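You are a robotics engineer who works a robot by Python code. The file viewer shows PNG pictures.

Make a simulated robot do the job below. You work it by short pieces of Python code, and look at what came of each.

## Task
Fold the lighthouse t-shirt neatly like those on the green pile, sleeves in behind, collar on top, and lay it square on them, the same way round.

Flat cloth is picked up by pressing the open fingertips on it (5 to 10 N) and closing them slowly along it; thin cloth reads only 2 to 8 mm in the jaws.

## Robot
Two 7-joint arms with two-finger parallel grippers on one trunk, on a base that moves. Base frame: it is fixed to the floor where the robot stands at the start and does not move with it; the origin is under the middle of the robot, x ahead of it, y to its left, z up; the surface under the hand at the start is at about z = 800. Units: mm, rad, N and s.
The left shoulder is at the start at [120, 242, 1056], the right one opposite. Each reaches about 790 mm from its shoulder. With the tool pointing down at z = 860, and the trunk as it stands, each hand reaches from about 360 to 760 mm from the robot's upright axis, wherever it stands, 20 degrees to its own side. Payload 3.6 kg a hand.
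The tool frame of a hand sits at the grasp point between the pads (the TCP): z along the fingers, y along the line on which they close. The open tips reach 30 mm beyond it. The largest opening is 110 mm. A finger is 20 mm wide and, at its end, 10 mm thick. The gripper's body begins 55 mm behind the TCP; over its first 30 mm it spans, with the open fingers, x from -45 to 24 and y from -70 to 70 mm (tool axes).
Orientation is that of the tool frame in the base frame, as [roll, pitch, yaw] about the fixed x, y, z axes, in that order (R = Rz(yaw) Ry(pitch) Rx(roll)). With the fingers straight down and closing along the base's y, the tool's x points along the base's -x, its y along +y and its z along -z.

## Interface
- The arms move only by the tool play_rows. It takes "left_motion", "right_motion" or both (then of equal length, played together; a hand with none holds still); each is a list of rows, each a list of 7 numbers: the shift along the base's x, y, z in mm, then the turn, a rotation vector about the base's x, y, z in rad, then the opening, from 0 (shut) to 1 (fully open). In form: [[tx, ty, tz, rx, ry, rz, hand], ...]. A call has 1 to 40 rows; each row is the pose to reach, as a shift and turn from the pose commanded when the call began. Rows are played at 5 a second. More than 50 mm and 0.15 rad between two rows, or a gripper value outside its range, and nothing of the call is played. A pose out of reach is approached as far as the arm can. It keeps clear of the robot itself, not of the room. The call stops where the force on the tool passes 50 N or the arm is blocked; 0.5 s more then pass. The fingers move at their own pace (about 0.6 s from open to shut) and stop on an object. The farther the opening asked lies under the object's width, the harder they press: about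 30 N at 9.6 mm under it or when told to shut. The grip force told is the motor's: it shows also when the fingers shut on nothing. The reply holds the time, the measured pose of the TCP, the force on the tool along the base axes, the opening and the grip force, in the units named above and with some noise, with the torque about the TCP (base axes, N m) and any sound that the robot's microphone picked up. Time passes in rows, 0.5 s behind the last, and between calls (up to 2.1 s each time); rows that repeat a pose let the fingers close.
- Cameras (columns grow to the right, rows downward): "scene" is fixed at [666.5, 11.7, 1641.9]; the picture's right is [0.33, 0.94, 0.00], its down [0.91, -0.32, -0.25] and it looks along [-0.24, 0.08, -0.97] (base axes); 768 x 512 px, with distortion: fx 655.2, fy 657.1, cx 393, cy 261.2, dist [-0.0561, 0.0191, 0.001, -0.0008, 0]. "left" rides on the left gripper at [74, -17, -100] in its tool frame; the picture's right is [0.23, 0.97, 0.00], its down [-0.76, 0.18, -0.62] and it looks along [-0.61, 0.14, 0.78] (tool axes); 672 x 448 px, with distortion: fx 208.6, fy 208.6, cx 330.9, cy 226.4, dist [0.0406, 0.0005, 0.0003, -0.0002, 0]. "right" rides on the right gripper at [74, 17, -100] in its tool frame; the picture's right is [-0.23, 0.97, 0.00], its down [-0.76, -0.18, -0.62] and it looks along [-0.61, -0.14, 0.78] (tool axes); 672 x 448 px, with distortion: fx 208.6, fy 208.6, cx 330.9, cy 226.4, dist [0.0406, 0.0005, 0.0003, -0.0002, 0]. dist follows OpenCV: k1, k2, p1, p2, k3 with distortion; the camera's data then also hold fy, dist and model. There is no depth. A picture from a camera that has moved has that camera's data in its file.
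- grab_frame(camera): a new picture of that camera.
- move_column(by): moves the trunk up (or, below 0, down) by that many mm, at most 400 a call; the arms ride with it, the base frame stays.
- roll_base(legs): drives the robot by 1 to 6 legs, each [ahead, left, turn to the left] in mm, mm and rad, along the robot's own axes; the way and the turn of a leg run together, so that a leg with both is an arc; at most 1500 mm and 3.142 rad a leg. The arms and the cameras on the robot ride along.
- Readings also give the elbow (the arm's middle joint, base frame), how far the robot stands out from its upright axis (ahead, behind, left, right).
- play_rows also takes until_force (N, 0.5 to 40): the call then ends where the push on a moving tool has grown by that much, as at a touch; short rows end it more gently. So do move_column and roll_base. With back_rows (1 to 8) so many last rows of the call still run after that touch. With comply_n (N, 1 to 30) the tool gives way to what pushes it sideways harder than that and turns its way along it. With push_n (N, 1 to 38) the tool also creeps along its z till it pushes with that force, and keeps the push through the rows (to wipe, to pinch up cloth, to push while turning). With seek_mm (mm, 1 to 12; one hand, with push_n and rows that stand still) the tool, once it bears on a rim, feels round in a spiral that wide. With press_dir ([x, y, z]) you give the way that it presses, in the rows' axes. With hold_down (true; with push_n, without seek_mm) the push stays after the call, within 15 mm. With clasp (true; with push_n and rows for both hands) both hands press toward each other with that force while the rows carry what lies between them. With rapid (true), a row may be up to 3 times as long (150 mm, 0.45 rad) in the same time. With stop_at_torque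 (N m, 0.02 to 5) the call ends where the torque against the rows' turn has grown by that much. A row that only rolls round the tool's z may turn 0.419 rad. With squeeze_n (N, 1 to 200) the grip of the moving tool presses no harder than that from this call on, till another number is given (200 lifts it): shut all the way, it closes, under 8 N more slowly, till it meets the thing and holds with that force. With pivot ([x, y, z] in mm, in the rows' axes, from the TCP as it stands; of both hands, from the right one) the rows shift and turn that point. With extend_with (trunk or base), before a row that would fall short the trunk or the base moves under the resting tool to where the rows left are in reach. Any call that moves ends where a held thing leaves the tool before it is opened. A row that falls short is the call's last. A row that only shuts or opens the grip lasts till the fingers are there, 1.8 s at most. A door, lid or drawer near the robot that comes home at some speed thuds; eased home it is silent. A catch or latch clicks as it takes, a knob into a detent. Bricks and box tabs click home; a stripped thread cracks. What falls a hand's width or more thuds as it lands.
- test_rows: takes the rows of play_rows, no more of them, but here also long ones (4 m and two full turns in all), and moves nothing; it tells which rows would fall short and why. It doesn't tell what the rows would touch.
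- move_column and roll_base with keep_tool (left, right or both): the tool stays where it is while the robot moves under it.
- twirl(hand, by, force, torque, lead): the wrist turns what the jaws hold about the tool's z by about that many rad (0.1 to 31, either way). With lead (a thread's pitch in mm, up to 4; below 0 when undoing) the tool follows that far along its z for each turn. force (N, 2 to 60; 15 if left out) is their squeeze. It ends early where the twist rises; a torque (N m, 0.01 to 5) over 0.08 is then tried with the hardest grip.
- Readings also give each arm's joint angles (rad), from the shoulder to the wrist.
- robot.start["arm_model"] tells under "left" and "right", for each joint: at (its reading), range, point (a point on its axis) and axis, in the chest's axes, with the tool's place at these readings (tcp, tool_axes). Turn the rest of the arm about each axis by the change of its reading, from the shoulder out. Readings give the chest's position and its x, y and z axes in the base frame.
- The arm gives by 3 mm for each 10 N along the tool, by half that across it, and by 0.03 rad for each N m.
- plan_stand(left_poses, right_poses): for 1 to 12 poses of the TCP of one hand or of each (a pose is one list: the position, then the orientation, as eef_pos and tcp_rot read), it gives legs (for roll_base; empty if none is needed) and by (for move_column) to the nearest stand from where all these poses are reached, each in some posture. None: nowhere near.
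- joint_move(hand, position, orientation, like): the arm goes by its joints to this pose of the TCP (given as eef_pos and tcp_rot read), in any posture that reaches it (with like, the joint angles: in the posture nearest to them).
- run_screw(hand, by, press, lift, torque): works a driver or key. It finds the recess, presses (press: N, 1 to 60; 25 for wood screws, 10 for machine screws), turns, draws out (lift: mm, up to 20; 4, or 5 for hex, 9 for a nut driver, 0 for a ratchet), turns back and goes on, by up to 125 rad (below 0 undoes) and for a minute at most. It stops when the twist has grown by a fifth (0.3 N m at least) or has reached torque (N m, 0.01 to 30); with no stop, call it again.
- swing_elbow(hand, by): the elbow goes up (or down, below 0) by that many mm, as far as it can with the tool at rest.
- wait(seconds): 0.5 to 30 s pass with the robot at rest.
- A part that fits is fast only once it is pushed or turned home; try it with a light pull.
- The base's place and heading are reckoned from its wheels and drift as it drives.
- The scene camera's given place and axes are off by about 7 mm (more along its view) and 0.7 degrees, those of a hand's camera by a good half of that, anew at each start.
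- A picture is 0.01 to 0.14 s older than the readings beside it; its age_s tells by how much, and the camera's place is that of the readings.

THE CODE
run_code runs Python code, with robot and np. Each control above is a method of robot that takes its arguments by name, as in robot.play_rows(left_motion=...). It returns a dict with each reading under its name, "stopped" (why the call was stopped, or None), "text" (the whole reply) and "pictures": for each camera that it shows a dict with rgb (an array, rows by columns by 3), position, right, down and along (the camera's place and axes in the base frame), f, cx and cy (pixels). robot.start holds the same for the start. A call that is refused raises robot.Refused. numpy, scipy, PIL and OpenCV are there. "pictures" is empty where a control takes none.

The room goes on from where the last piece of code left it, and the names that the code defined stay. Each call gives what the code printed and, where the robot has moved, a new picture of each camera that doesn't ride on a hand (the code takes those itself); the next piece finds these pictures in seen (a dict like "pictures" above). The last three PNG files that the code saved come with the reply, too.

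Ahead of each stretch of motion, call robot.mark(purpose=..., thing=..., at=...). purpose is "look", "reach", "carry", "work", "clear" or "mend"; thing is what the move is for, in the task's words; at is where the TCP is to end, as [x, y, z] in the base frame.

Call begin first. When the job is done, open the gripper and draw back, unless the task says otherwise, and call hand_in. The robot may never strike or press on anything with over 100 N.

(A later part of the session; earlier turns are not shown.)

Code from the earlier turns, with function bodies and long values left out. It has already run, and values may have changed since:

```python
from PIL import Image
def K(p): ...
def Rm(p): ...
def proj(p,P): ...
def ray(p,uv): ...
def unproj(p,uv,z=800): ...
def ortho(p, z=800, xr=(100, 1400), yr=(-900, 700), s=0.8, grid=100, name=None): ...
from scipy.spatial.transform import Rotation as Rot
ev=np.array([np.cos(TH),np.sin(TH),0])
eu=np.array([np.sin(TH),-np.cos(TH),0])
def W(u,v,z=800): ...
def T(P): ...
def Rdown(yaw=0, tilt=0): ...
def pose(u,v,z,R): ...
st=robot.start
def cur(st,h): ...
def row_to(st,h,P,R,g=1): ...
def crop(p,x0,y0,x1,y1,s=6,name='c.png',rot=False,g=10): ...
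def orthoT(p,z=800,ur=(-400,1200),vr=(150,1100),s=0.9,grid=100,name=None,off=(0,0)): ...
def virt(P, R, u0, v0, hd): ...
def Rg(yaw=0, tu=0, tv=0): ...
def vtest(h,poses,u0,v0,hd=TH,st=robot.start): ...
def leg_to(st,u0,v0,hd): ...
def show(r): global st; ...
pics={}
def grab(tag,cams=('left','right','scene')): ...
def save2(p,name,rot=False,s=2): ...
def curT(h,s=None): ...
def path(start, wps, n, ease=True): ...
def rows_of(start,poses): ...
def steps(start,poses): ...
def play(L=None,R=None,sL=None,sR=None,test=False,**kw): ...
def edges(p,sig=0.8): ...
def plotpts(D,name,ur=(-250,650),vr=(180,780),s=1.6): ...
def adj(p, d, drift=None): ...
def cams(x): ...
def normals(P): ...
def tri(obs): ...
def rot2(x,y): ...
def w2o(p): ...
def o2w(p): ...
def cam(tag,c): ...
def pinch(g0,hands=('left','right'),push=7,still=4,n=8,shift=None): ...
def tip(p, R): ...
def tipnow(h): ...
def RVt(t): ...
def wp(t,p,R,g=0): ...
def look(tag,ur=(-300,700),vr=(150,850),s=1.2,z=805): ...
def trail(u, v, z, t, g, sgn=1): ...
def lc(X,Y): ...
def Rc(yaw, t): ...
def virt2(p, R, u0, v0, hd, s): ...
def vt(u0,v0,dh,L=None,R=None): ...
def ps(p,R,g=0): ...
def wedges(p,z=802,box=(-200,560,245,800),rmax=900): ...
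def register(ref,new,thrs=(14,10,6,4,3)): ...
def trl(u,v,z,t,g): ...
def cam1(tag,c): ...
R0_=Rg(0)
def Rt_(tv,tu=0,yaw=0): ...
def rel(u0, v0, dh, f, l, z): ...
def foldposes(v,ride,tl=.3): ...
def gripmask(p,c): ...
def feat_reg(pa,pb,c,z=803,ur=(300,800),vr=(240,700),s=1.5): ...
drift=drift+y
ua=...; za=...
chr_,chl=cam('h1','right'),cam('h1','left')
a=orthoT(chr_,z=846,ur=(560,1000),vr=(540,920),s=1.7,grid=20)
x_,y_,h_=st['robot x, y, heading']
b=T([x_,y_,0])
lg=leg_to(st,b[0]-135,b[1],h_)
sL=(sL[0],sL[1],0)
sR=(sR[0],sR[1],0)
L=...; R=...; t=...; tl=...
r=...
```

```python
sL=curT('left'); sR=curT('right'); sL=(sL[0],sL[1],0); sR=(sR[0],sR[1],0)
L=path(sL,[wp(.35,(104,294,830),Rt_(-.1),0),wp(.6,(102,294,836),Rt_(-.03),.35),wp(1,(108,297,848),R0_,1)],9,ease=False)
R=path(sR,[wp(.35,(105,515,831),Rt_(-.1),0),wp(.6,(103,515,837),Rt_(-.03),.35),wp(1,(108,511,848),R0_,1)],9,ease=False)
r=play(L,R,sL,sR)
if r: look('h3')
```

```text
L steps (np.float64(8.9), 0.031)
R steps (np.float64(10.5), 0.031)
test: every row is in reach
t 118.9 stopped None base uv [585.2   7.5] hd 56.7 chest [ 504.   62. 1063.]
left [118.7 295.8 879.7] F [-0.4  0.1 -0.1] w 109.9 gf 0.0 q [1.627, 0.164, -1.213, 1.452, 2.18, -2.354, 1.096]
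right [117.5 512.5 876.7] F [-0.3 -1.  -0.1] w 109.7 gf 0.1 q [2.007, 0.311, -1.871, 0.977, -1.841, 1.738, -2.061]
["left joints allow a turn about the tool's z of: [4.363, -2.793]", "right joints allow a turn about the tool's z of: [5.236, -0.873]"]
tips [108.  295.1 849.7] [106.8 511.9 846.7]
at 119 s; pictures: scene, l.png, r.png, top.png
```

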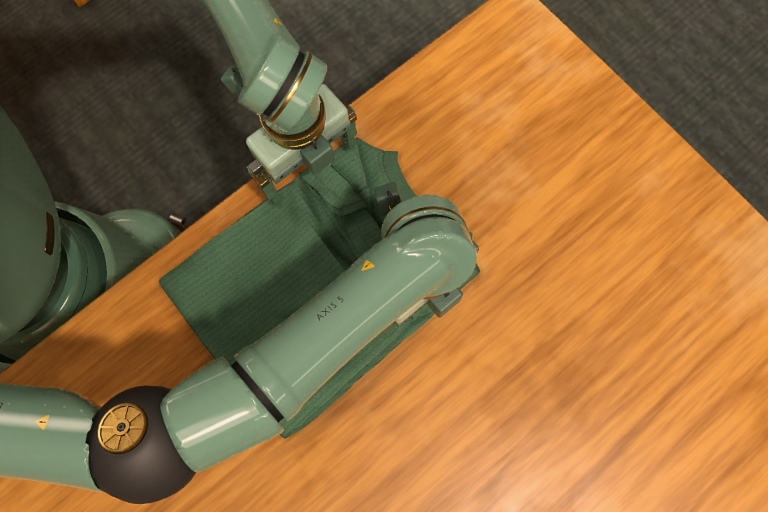

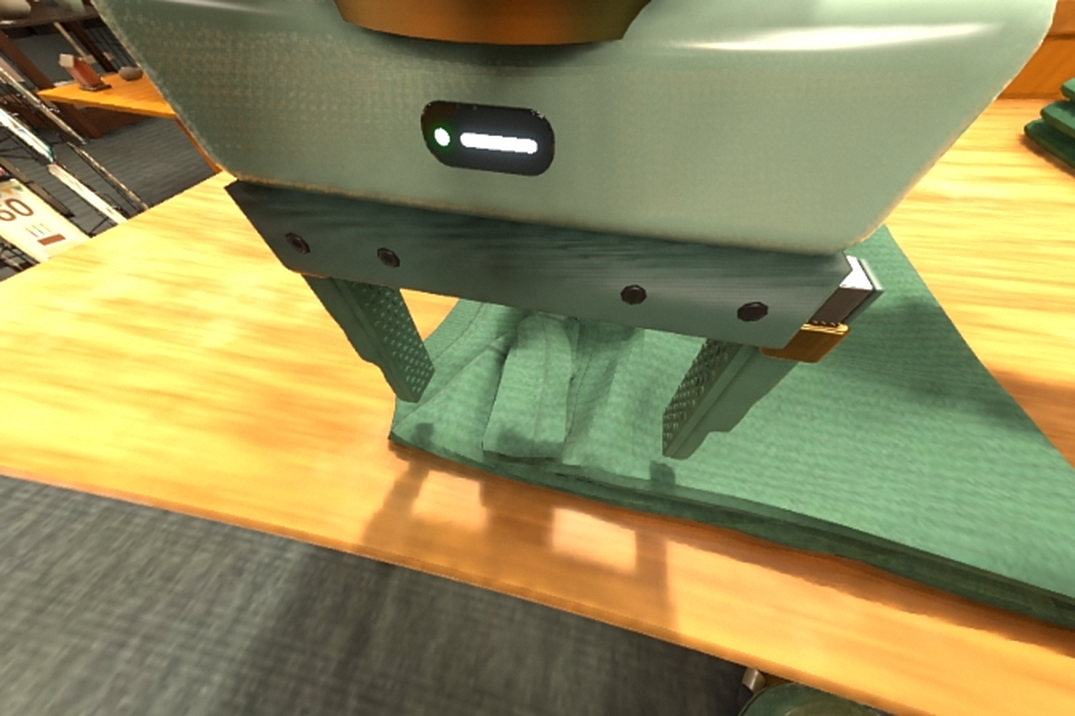

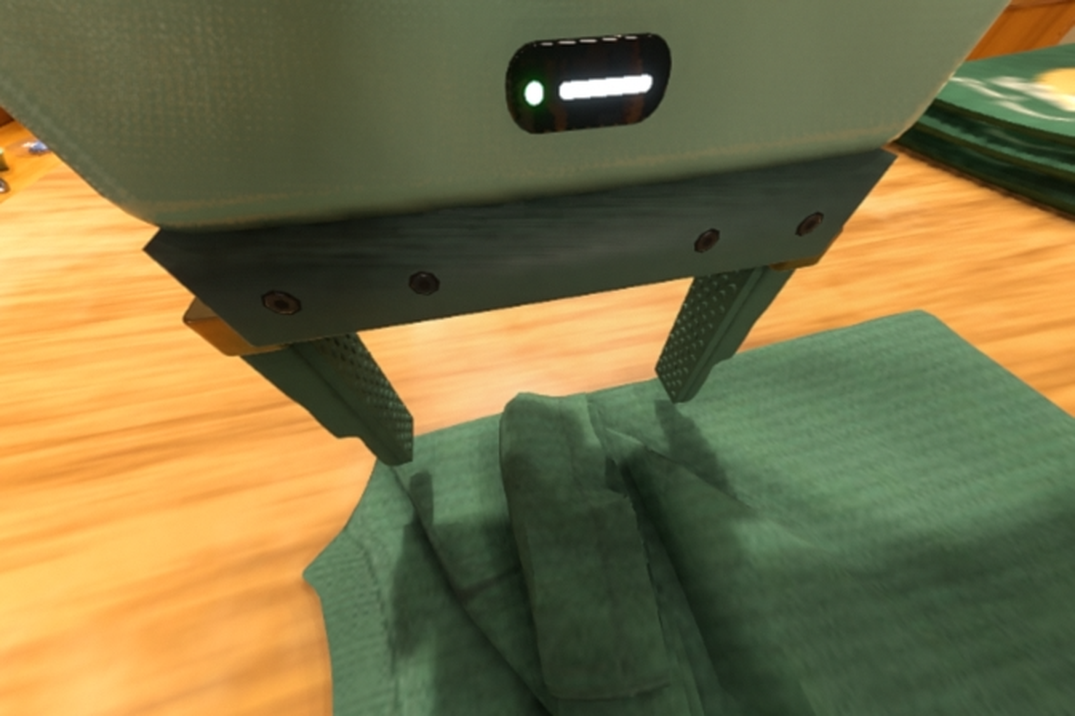

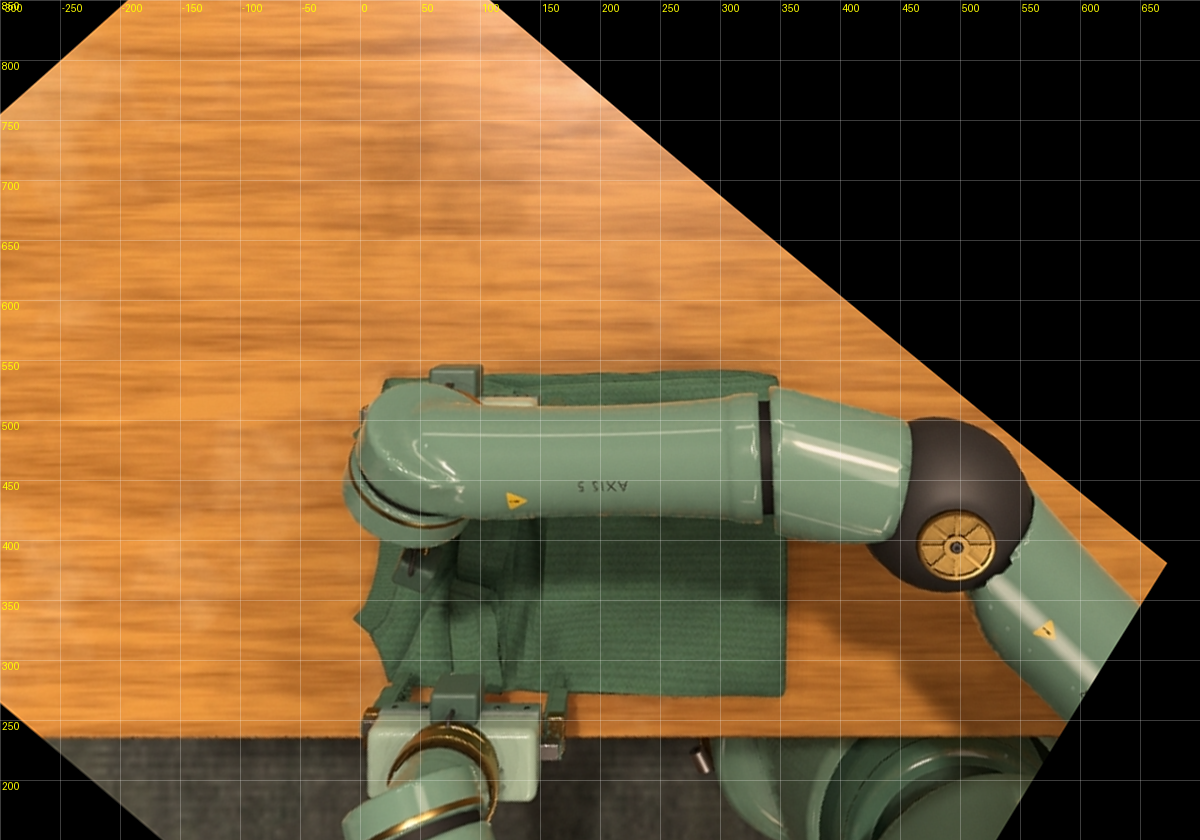

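```python
cl,cr,cs=cam('h3','left'),cam('h3','right'),cam('h3','scene')
ims=[np.array(orthoT(p,z=825,ur=(-20,200),vr=(250,400),s=3.3,grid=20)) for p in (cl,cs)]
ims2=[np.array(orthoT(p,z=825,ur=(-20,200),vr=(400,560),s=3.3,grid=20)) for p in (cr,cs)]
Image.fromarray(np.vstack([np.hstack(ims2),np.hstack(ims)])).save('c1.png')
print(T(cl['position']),T(cr['position']),T(cs['position']))
crop(pics['h3','left'],240,100,420,260,6,'c2.png',rot=True,g=0)
```

```text
[128.37927667 219.80647426 985.67662487] [ 90.82572268 440.90171923 975.47022605] [ 231.25700278  623.87602512 1638.71386402]
at 119 s; pictures: c1.png, c2.png
```

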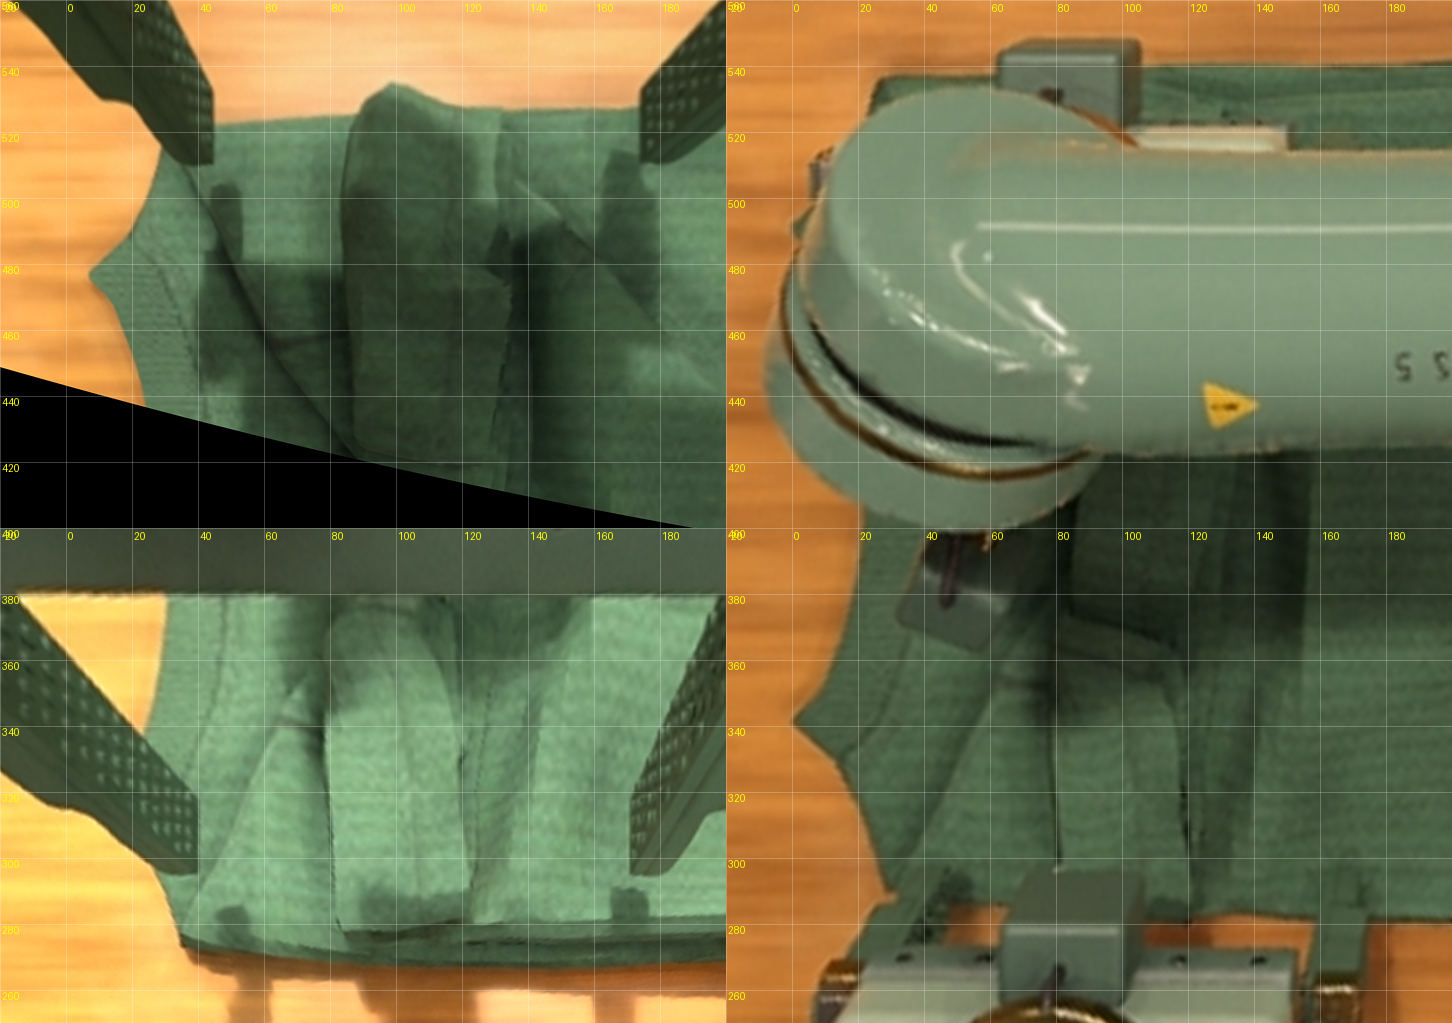

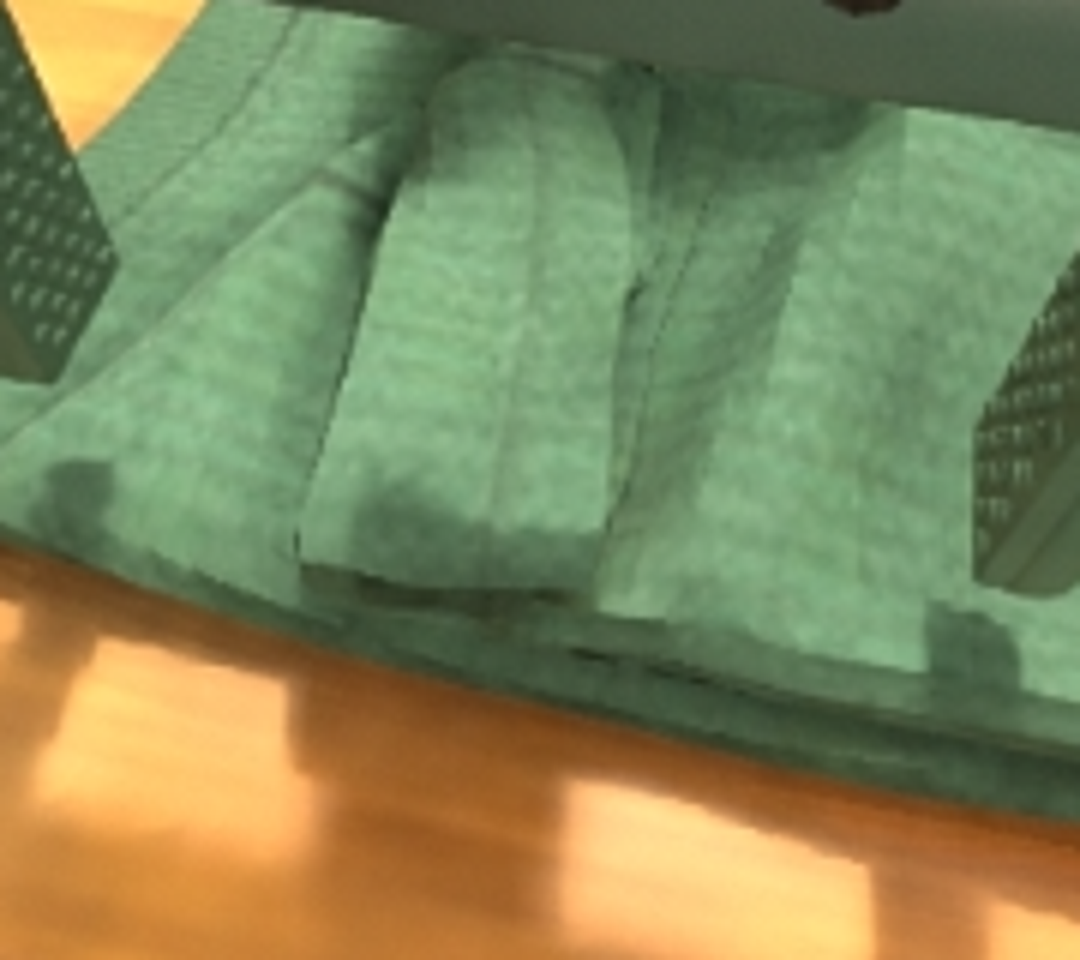

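```python
def trU(u,v,z,t,g=1):  # centre of tips from the +u finger's inner lower edge
    h=g*55
    return (u-h*np.cos(t),v,z+(h+5)*np.sin(t))
sL=curT('left'); sR=curT('right'); sL=(sL[0],sL[1],1); sR=(sR[0],sR[1],1)
def rake(v,u0):
    return [wp(.14,trU(u0+6,v,826,0),R0_,1),wp(.25,trU(u0-4,v,817,0),R0_,1),wp(.52,trU(92,v,817,.08),Rt_(.08),1),wp(.76,trU(54,v,820,.17),Rt_(.17),1),wp(.86,trU(46,v,835,.22),Rt_(.22),1),wp(1,trU(60,v,872,.22),Rt_(.22),1)]
L=path(sL,rake(297,138),18,ease=False); R=path(sR,rake(510,146),18,ease=False)
robot.mark(purpose='work',thing='lighthouse t-shirt, smooth the hem flat',at=W(*L[-1][0]).tolist())
r=play(L,R,sL,sR)
if r: look('h4')
```

```text
L steps (np.float64(18.6), 0.028)
R steps (np.float64(18.6), 0.028)
test: right hand would fall short: row 10, 11, 12, 13, 14, 15, 16, 17, 18 (row 10: the arm is stretched; short by 8.0 mm and 0.017 rad; the last pose is in reach with the trunk moved by -50.0 mm; with extend_with the robot looks for a place from which the rows are in reach)
NOT PLAYED
at 119 s; pictures: scene
```

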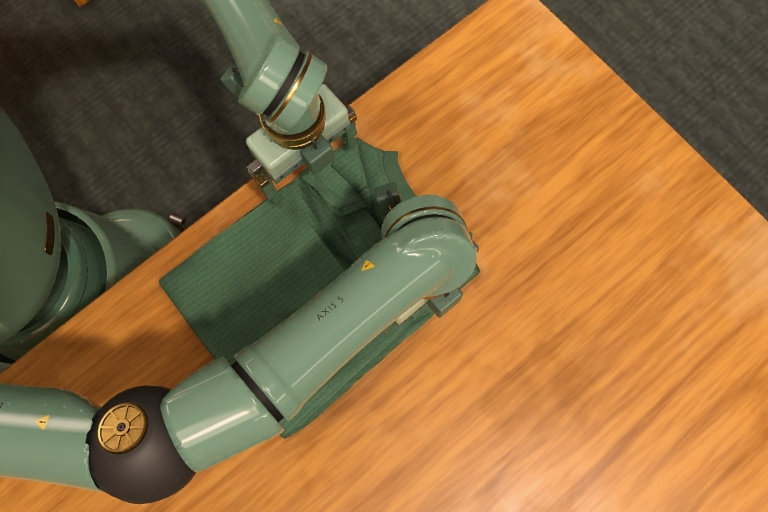

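```python
def rake(v,u0,k=1):
    return [wp(.14,trU(u0+6,v,826,0,.9),R0_,.9),wp(.25,trU(u0-4,v,817,0,.85),R0_,.85),wp(.52,trU(92,v,817,.1*k,.75),Rt_(.1*k),.75),wp(.76,trU(54,v,820,.24*k,.7),Rt_(.24*k),.7),wp(.86,trU(46,v,835,.28*k,.7),Rt_(.28*k),.7),wp(1,trU(64,v,872,.25*k,.7),Rt_(.25*k),.7)]
L=path(sL,rake(297,138,.6),18,ease=False); R=path(sR,rake(510,146),18,ease=False)
r=play(L,R,sL,sR)
if r: look('h4')
```

```text
L steps (np.float64(19.7), 0.019)
R steps (np.float64(19.3), 0.032)
test: every row is in reach
t 123.6 stopped None base uv [585.2   7.5] hd 56.7 chest [ 504.   62. 1063.]
left [ 42.  298.9 904.5] F [-0.6  0.8 -0.4] w 76.7 gf 0.0 q [1.66, 0.15, -1.133, 1.278, 2.037, -2.436, 0.929]
right [ 45.6 509.4 912.4] F [-0.3 -1.1 -0.2] w 77.1 gf 0.0 q [1.99, 0.187, -1.763, 0.74, -1.806, 1.56, -2.073]
["left joints allow a turn about the tool's z of: [4.014, -2.793]", "right joints allow a turn about the tool's z of: [5.236, -0.873]"]
tips [ 26.8 298.3 874.8] [ 27.5 508.8 883.3]
at 124 s; pictures: scene, l.png, r.png, top.png
```

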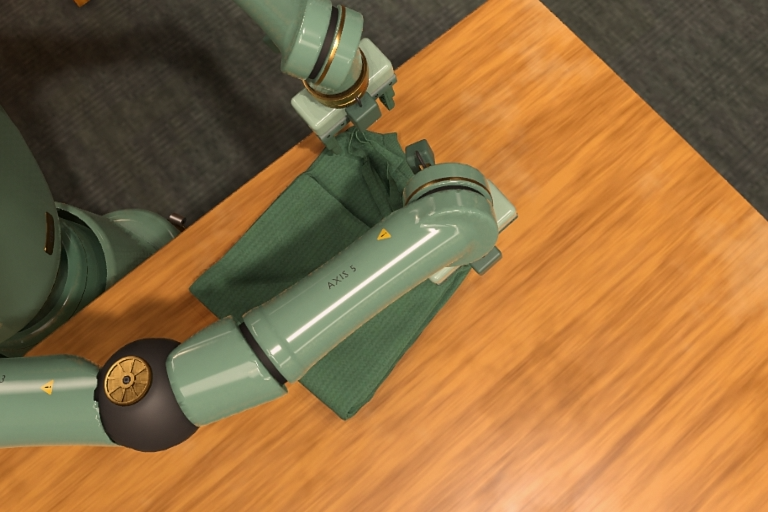

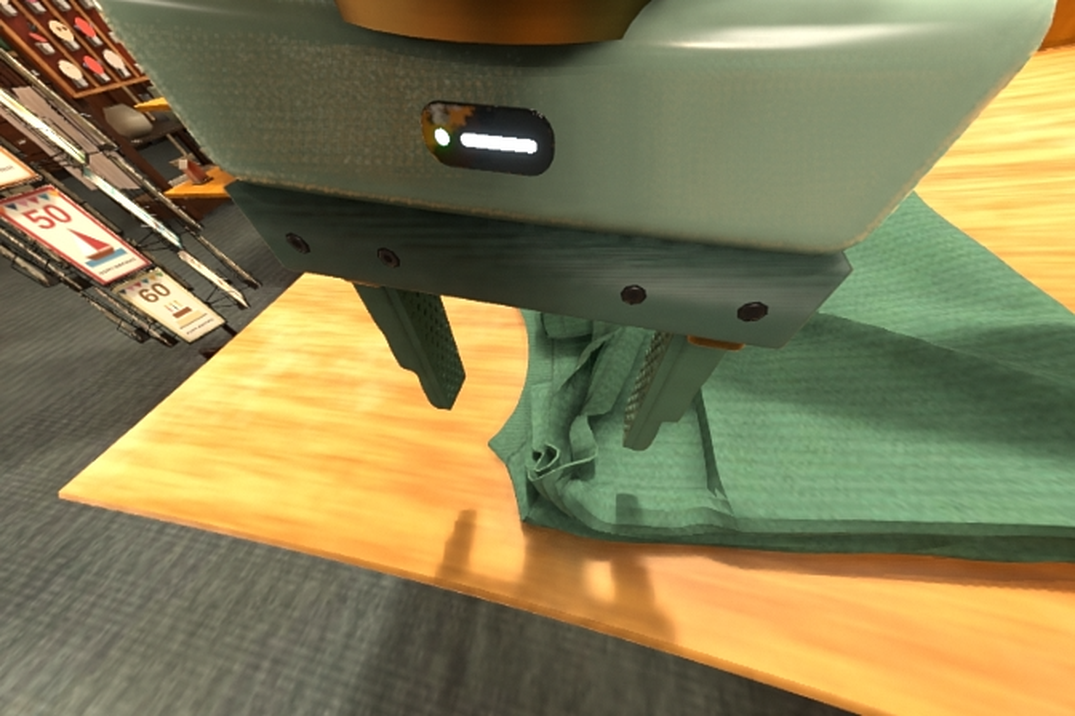

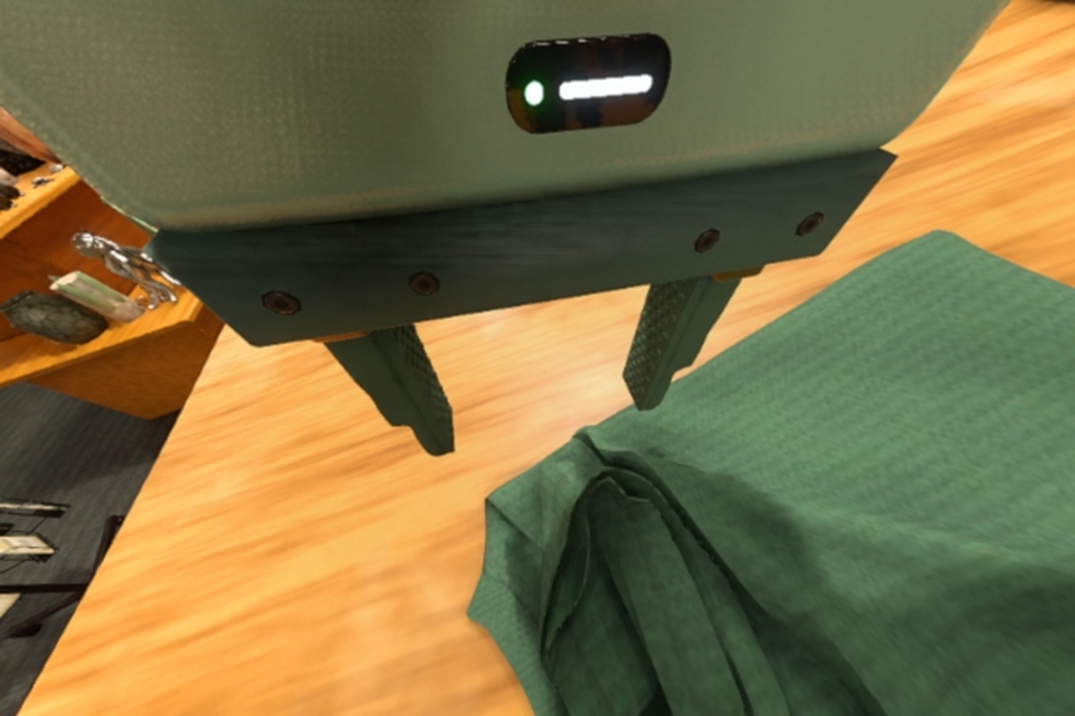

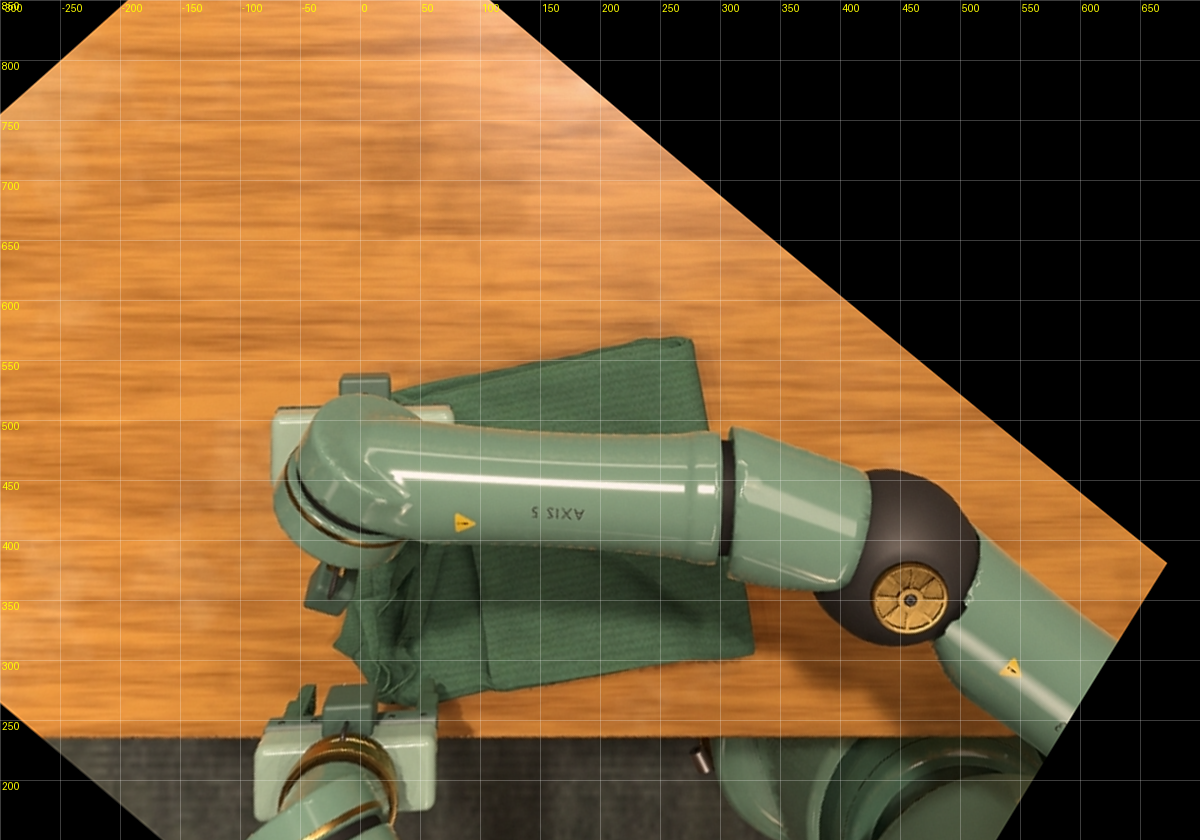

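```python
sL=curT('left'); sR=curT('right')
RY=Rg(0.19); g0=90/110
L=path(sL,[wp(.5,(150,305,905),Rg(.1),g0),wp(1,(275,312,885),RY,g0)],11)
R=path(sR,[wp(.5,(135,528,905),Rg(.1),g0),wp(1,(230,545,885),RY,g0)],11)
robot.mark(purpose='reach',thing='folded lighthouse t-shirt, corners of the fold',at=W(*tip((230,545,815),RY)).tolist())
r=play(L,R,sL,sR)
if r:
    look('n0',ur=(-120,420),vr=(220,620),s=2.4,z=815)
```

```text
L steps (np.float64(28.2), 0.041)
R steps (np.float64(22.9), 0.061)
test: every row is in reach
t 126.4 stopped None base uv [585.2   7.5] hd 56.7 chest [ 504.   62. 1063.]
left [287.7 314.1 917.4] F [-0.3 -0.7  0.1] w 89.8 gf 0.1 q [1.833, -0.065, -1.393, 1.646, 2.33, -2.187, 1.679]
right [240.4 546.5 913.3] F [ 0.5 -0.1  0.6] w 90.4 gf 0.1 q [2.19, 0.745, -1.925, 1.545, -1.866, 1.758, -2.14]
["left joints allow a turn about the tool's z of: [5.061, -2.269]", "right joints allow a turn about the tool's z of: [5.585, -0.873]"]
tips [276.8 313.2 887.4] [229.8 545.9 883.3]
at 126 s; pictures: scene, l.png, r.png, top.png
```

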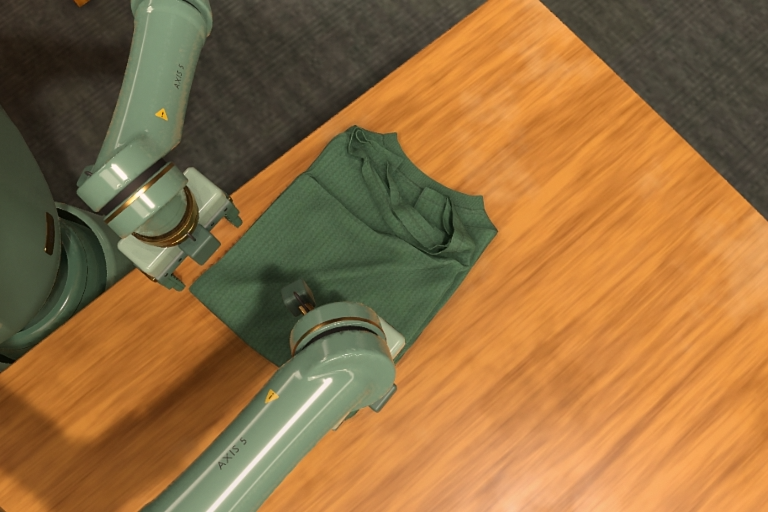

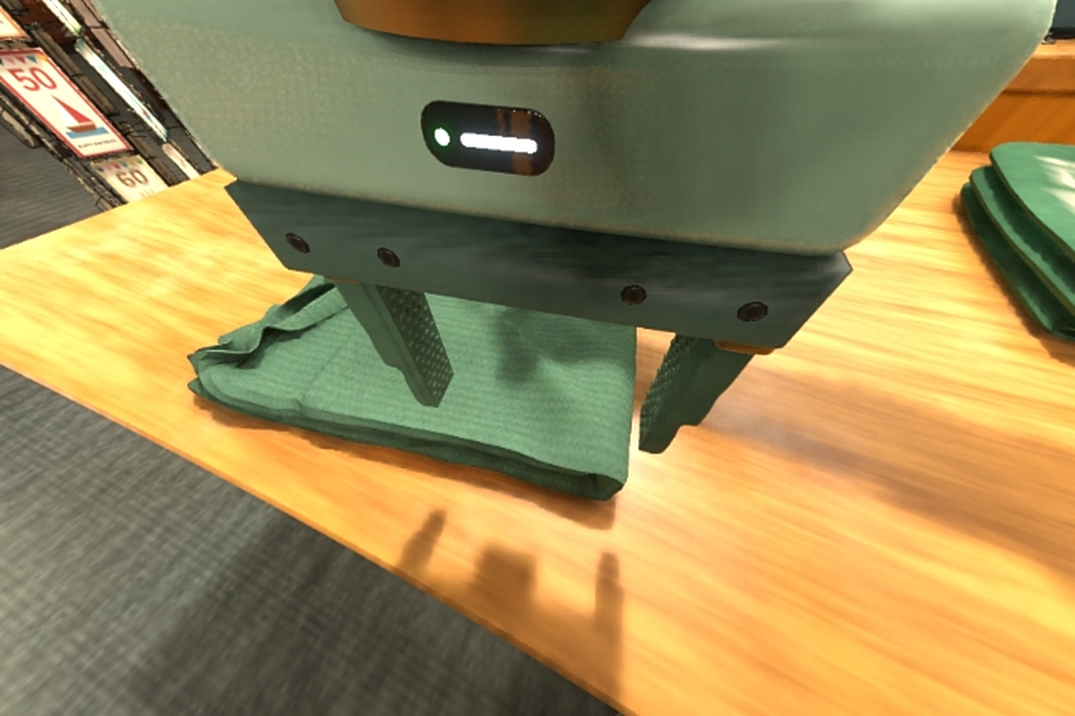

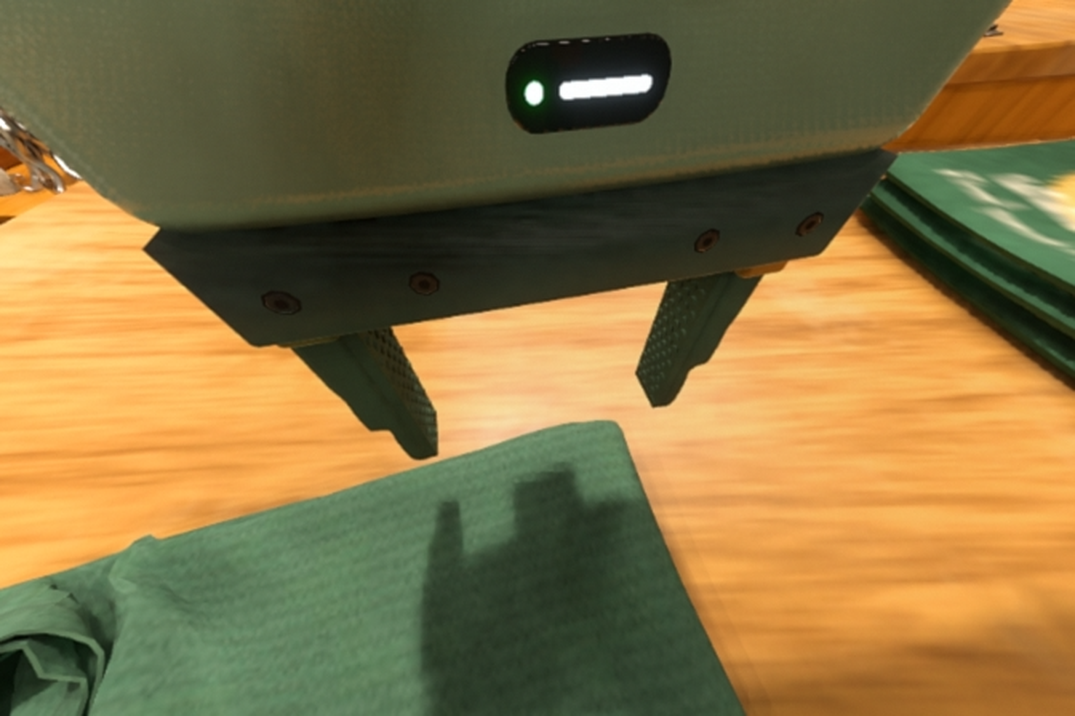

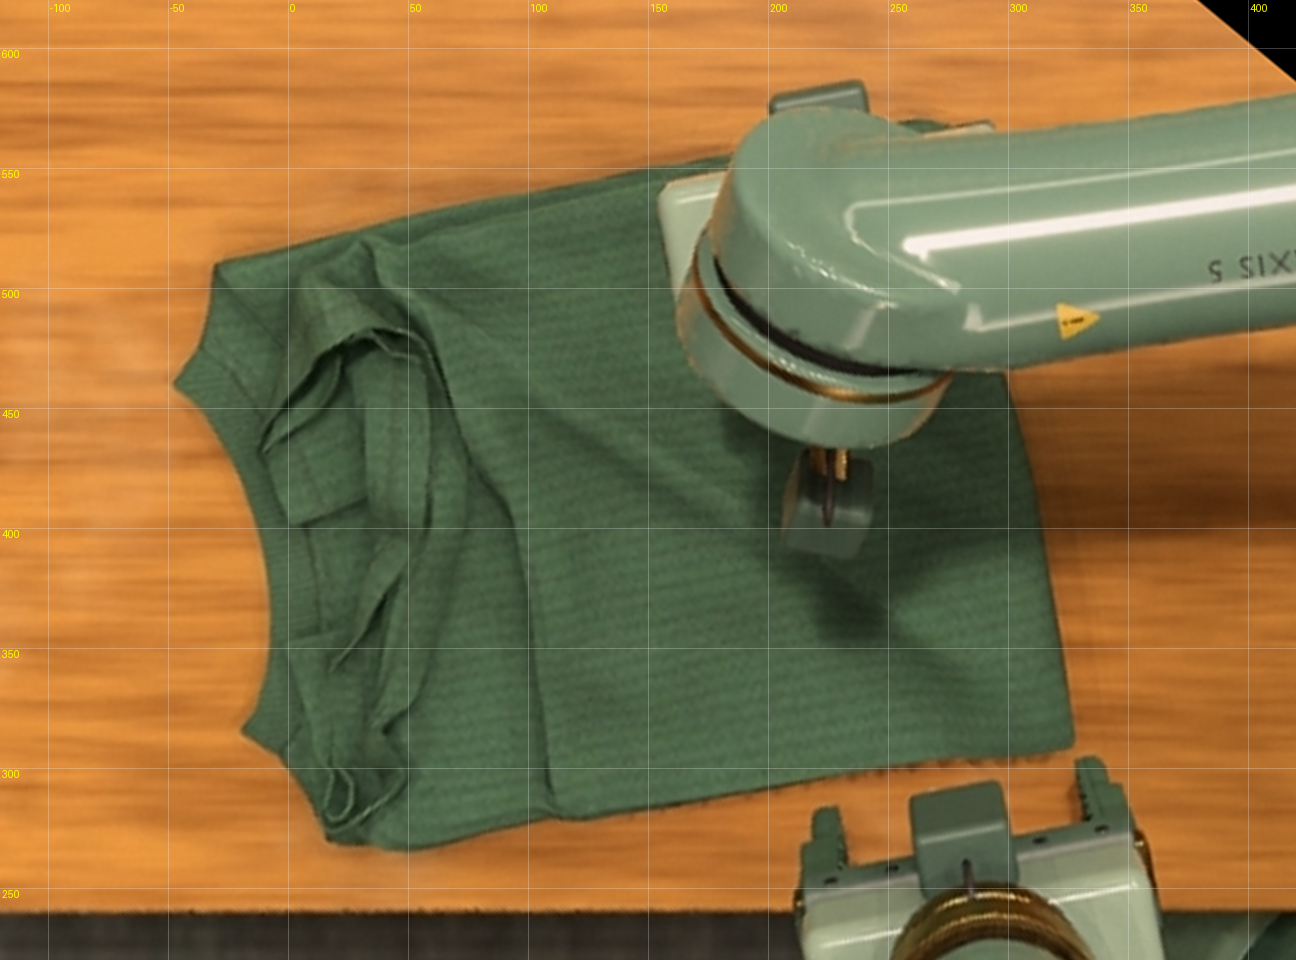

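```python
cl,cr,cs=cam('n0','left'),cam('n0','right'),cam('h4','scene')
ims=[np.array(orthoT(p,z=814,ur=(200,380),vr=(220,380),s=3.6,grid=20)) for p in (cl,cs)]
ims2=[np.array(orthoT(p,z=814,ur=(160,340),vr=(460,600),s=3.6,grid=20)) for p in (cr,cs)]
Image.fromarray(np.vstack([np.hstack(ims2),np.hstack(ims)])).save('c1.png')
print(T(cl['position']),T(cr['position']))
crop(pics['n0','left'],260,115,380,200,9,'c2.png',rot=True,g=0)
```

```text
[ 309.9694156   241.76720177 1024.26216095] [ 226.24735232  472.38740701 1013.28255647]
at 126 s; pictures: c1.png, c2.png
```

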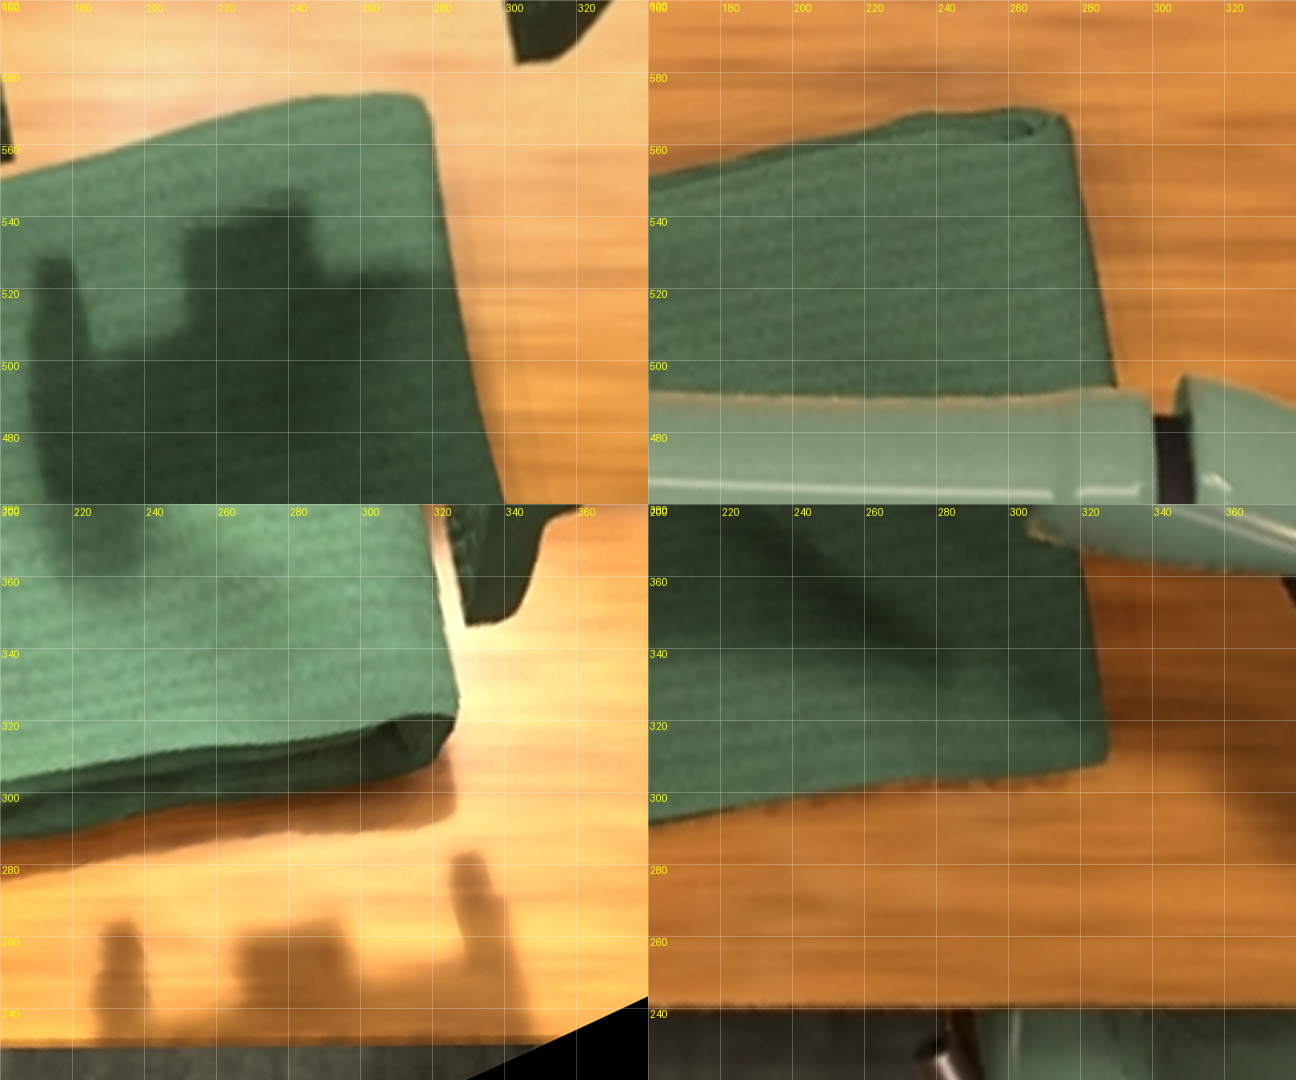

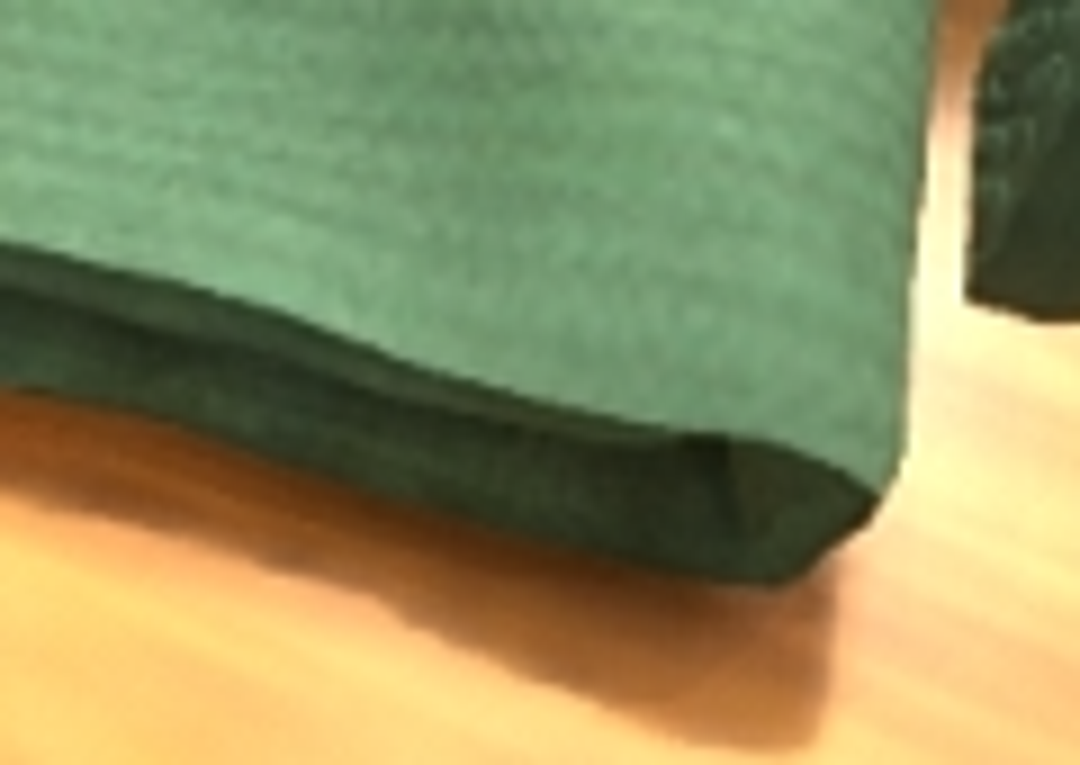

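```python
ya=np.radians(10.8); aT=np.array([np.cos(ya),np.sin(ya),0])
def Rn(t,yaw=None):
    yaw=ya if yaw is None else yaw
    n=-np.sin(yaw)*eu+np.cos(yaw)*ev
    return Rot.from_rotvec(n*t)*Rg(yaw)
g0=56/110
nL=np.array([326,329,0.])-23*aT; nR=np.array([280,556,0.])-23*aT
sL=curT('left'); sR=curT('right')
L=path(sL,[wp(.62,nL+[1,0,838],Rn(.12),g0),wp(1,nL+[0,0,811],Rn(.12),g0)],8)
R=path(sR,[wp(.62,nR+[1,0,838],Rn(.12),g0),wp(1,nR+[0,0,811],Rn(.12),g0)],8)
r=play(L,R,sL,sR)
if r: look('n1',ur=(-120,420),vr=(220,620),s=2,z=815)
```

```text
L steps (np.float64(14.8), 0.029)
R steps (np.float64(13.9), 0.031)
test: every row is in reach
t 129.1 stopped None base uv [585.2   7.5] hd 56.7 chest [ 504.   61. 1065.]
left [316.4 324.6 842.2] F [ 0.3 -0.3  0.3] w 55.8 gf 0.0 q [1.707, -0.185, -1.534, 1.6, 2.108, -2.15, 1.721]
right [271.1 553.1 841.6] F [0.6 0.8 0.7] w 55.7 gf 0.1 q [2.026, 0.929, -1.897, 1.721, -1.923, 1.491, -2.009]
["left joints allow a turn about the tool's z of: [5.061, -1.92]", "right joints allow a turn about the tool's z of: [5.411, -1.047]"]
tips [302.2 323.1 812.4] [257.1 551.6 811.8]
at 130 s; pictures: scene, l.png, r.png, top.png
```

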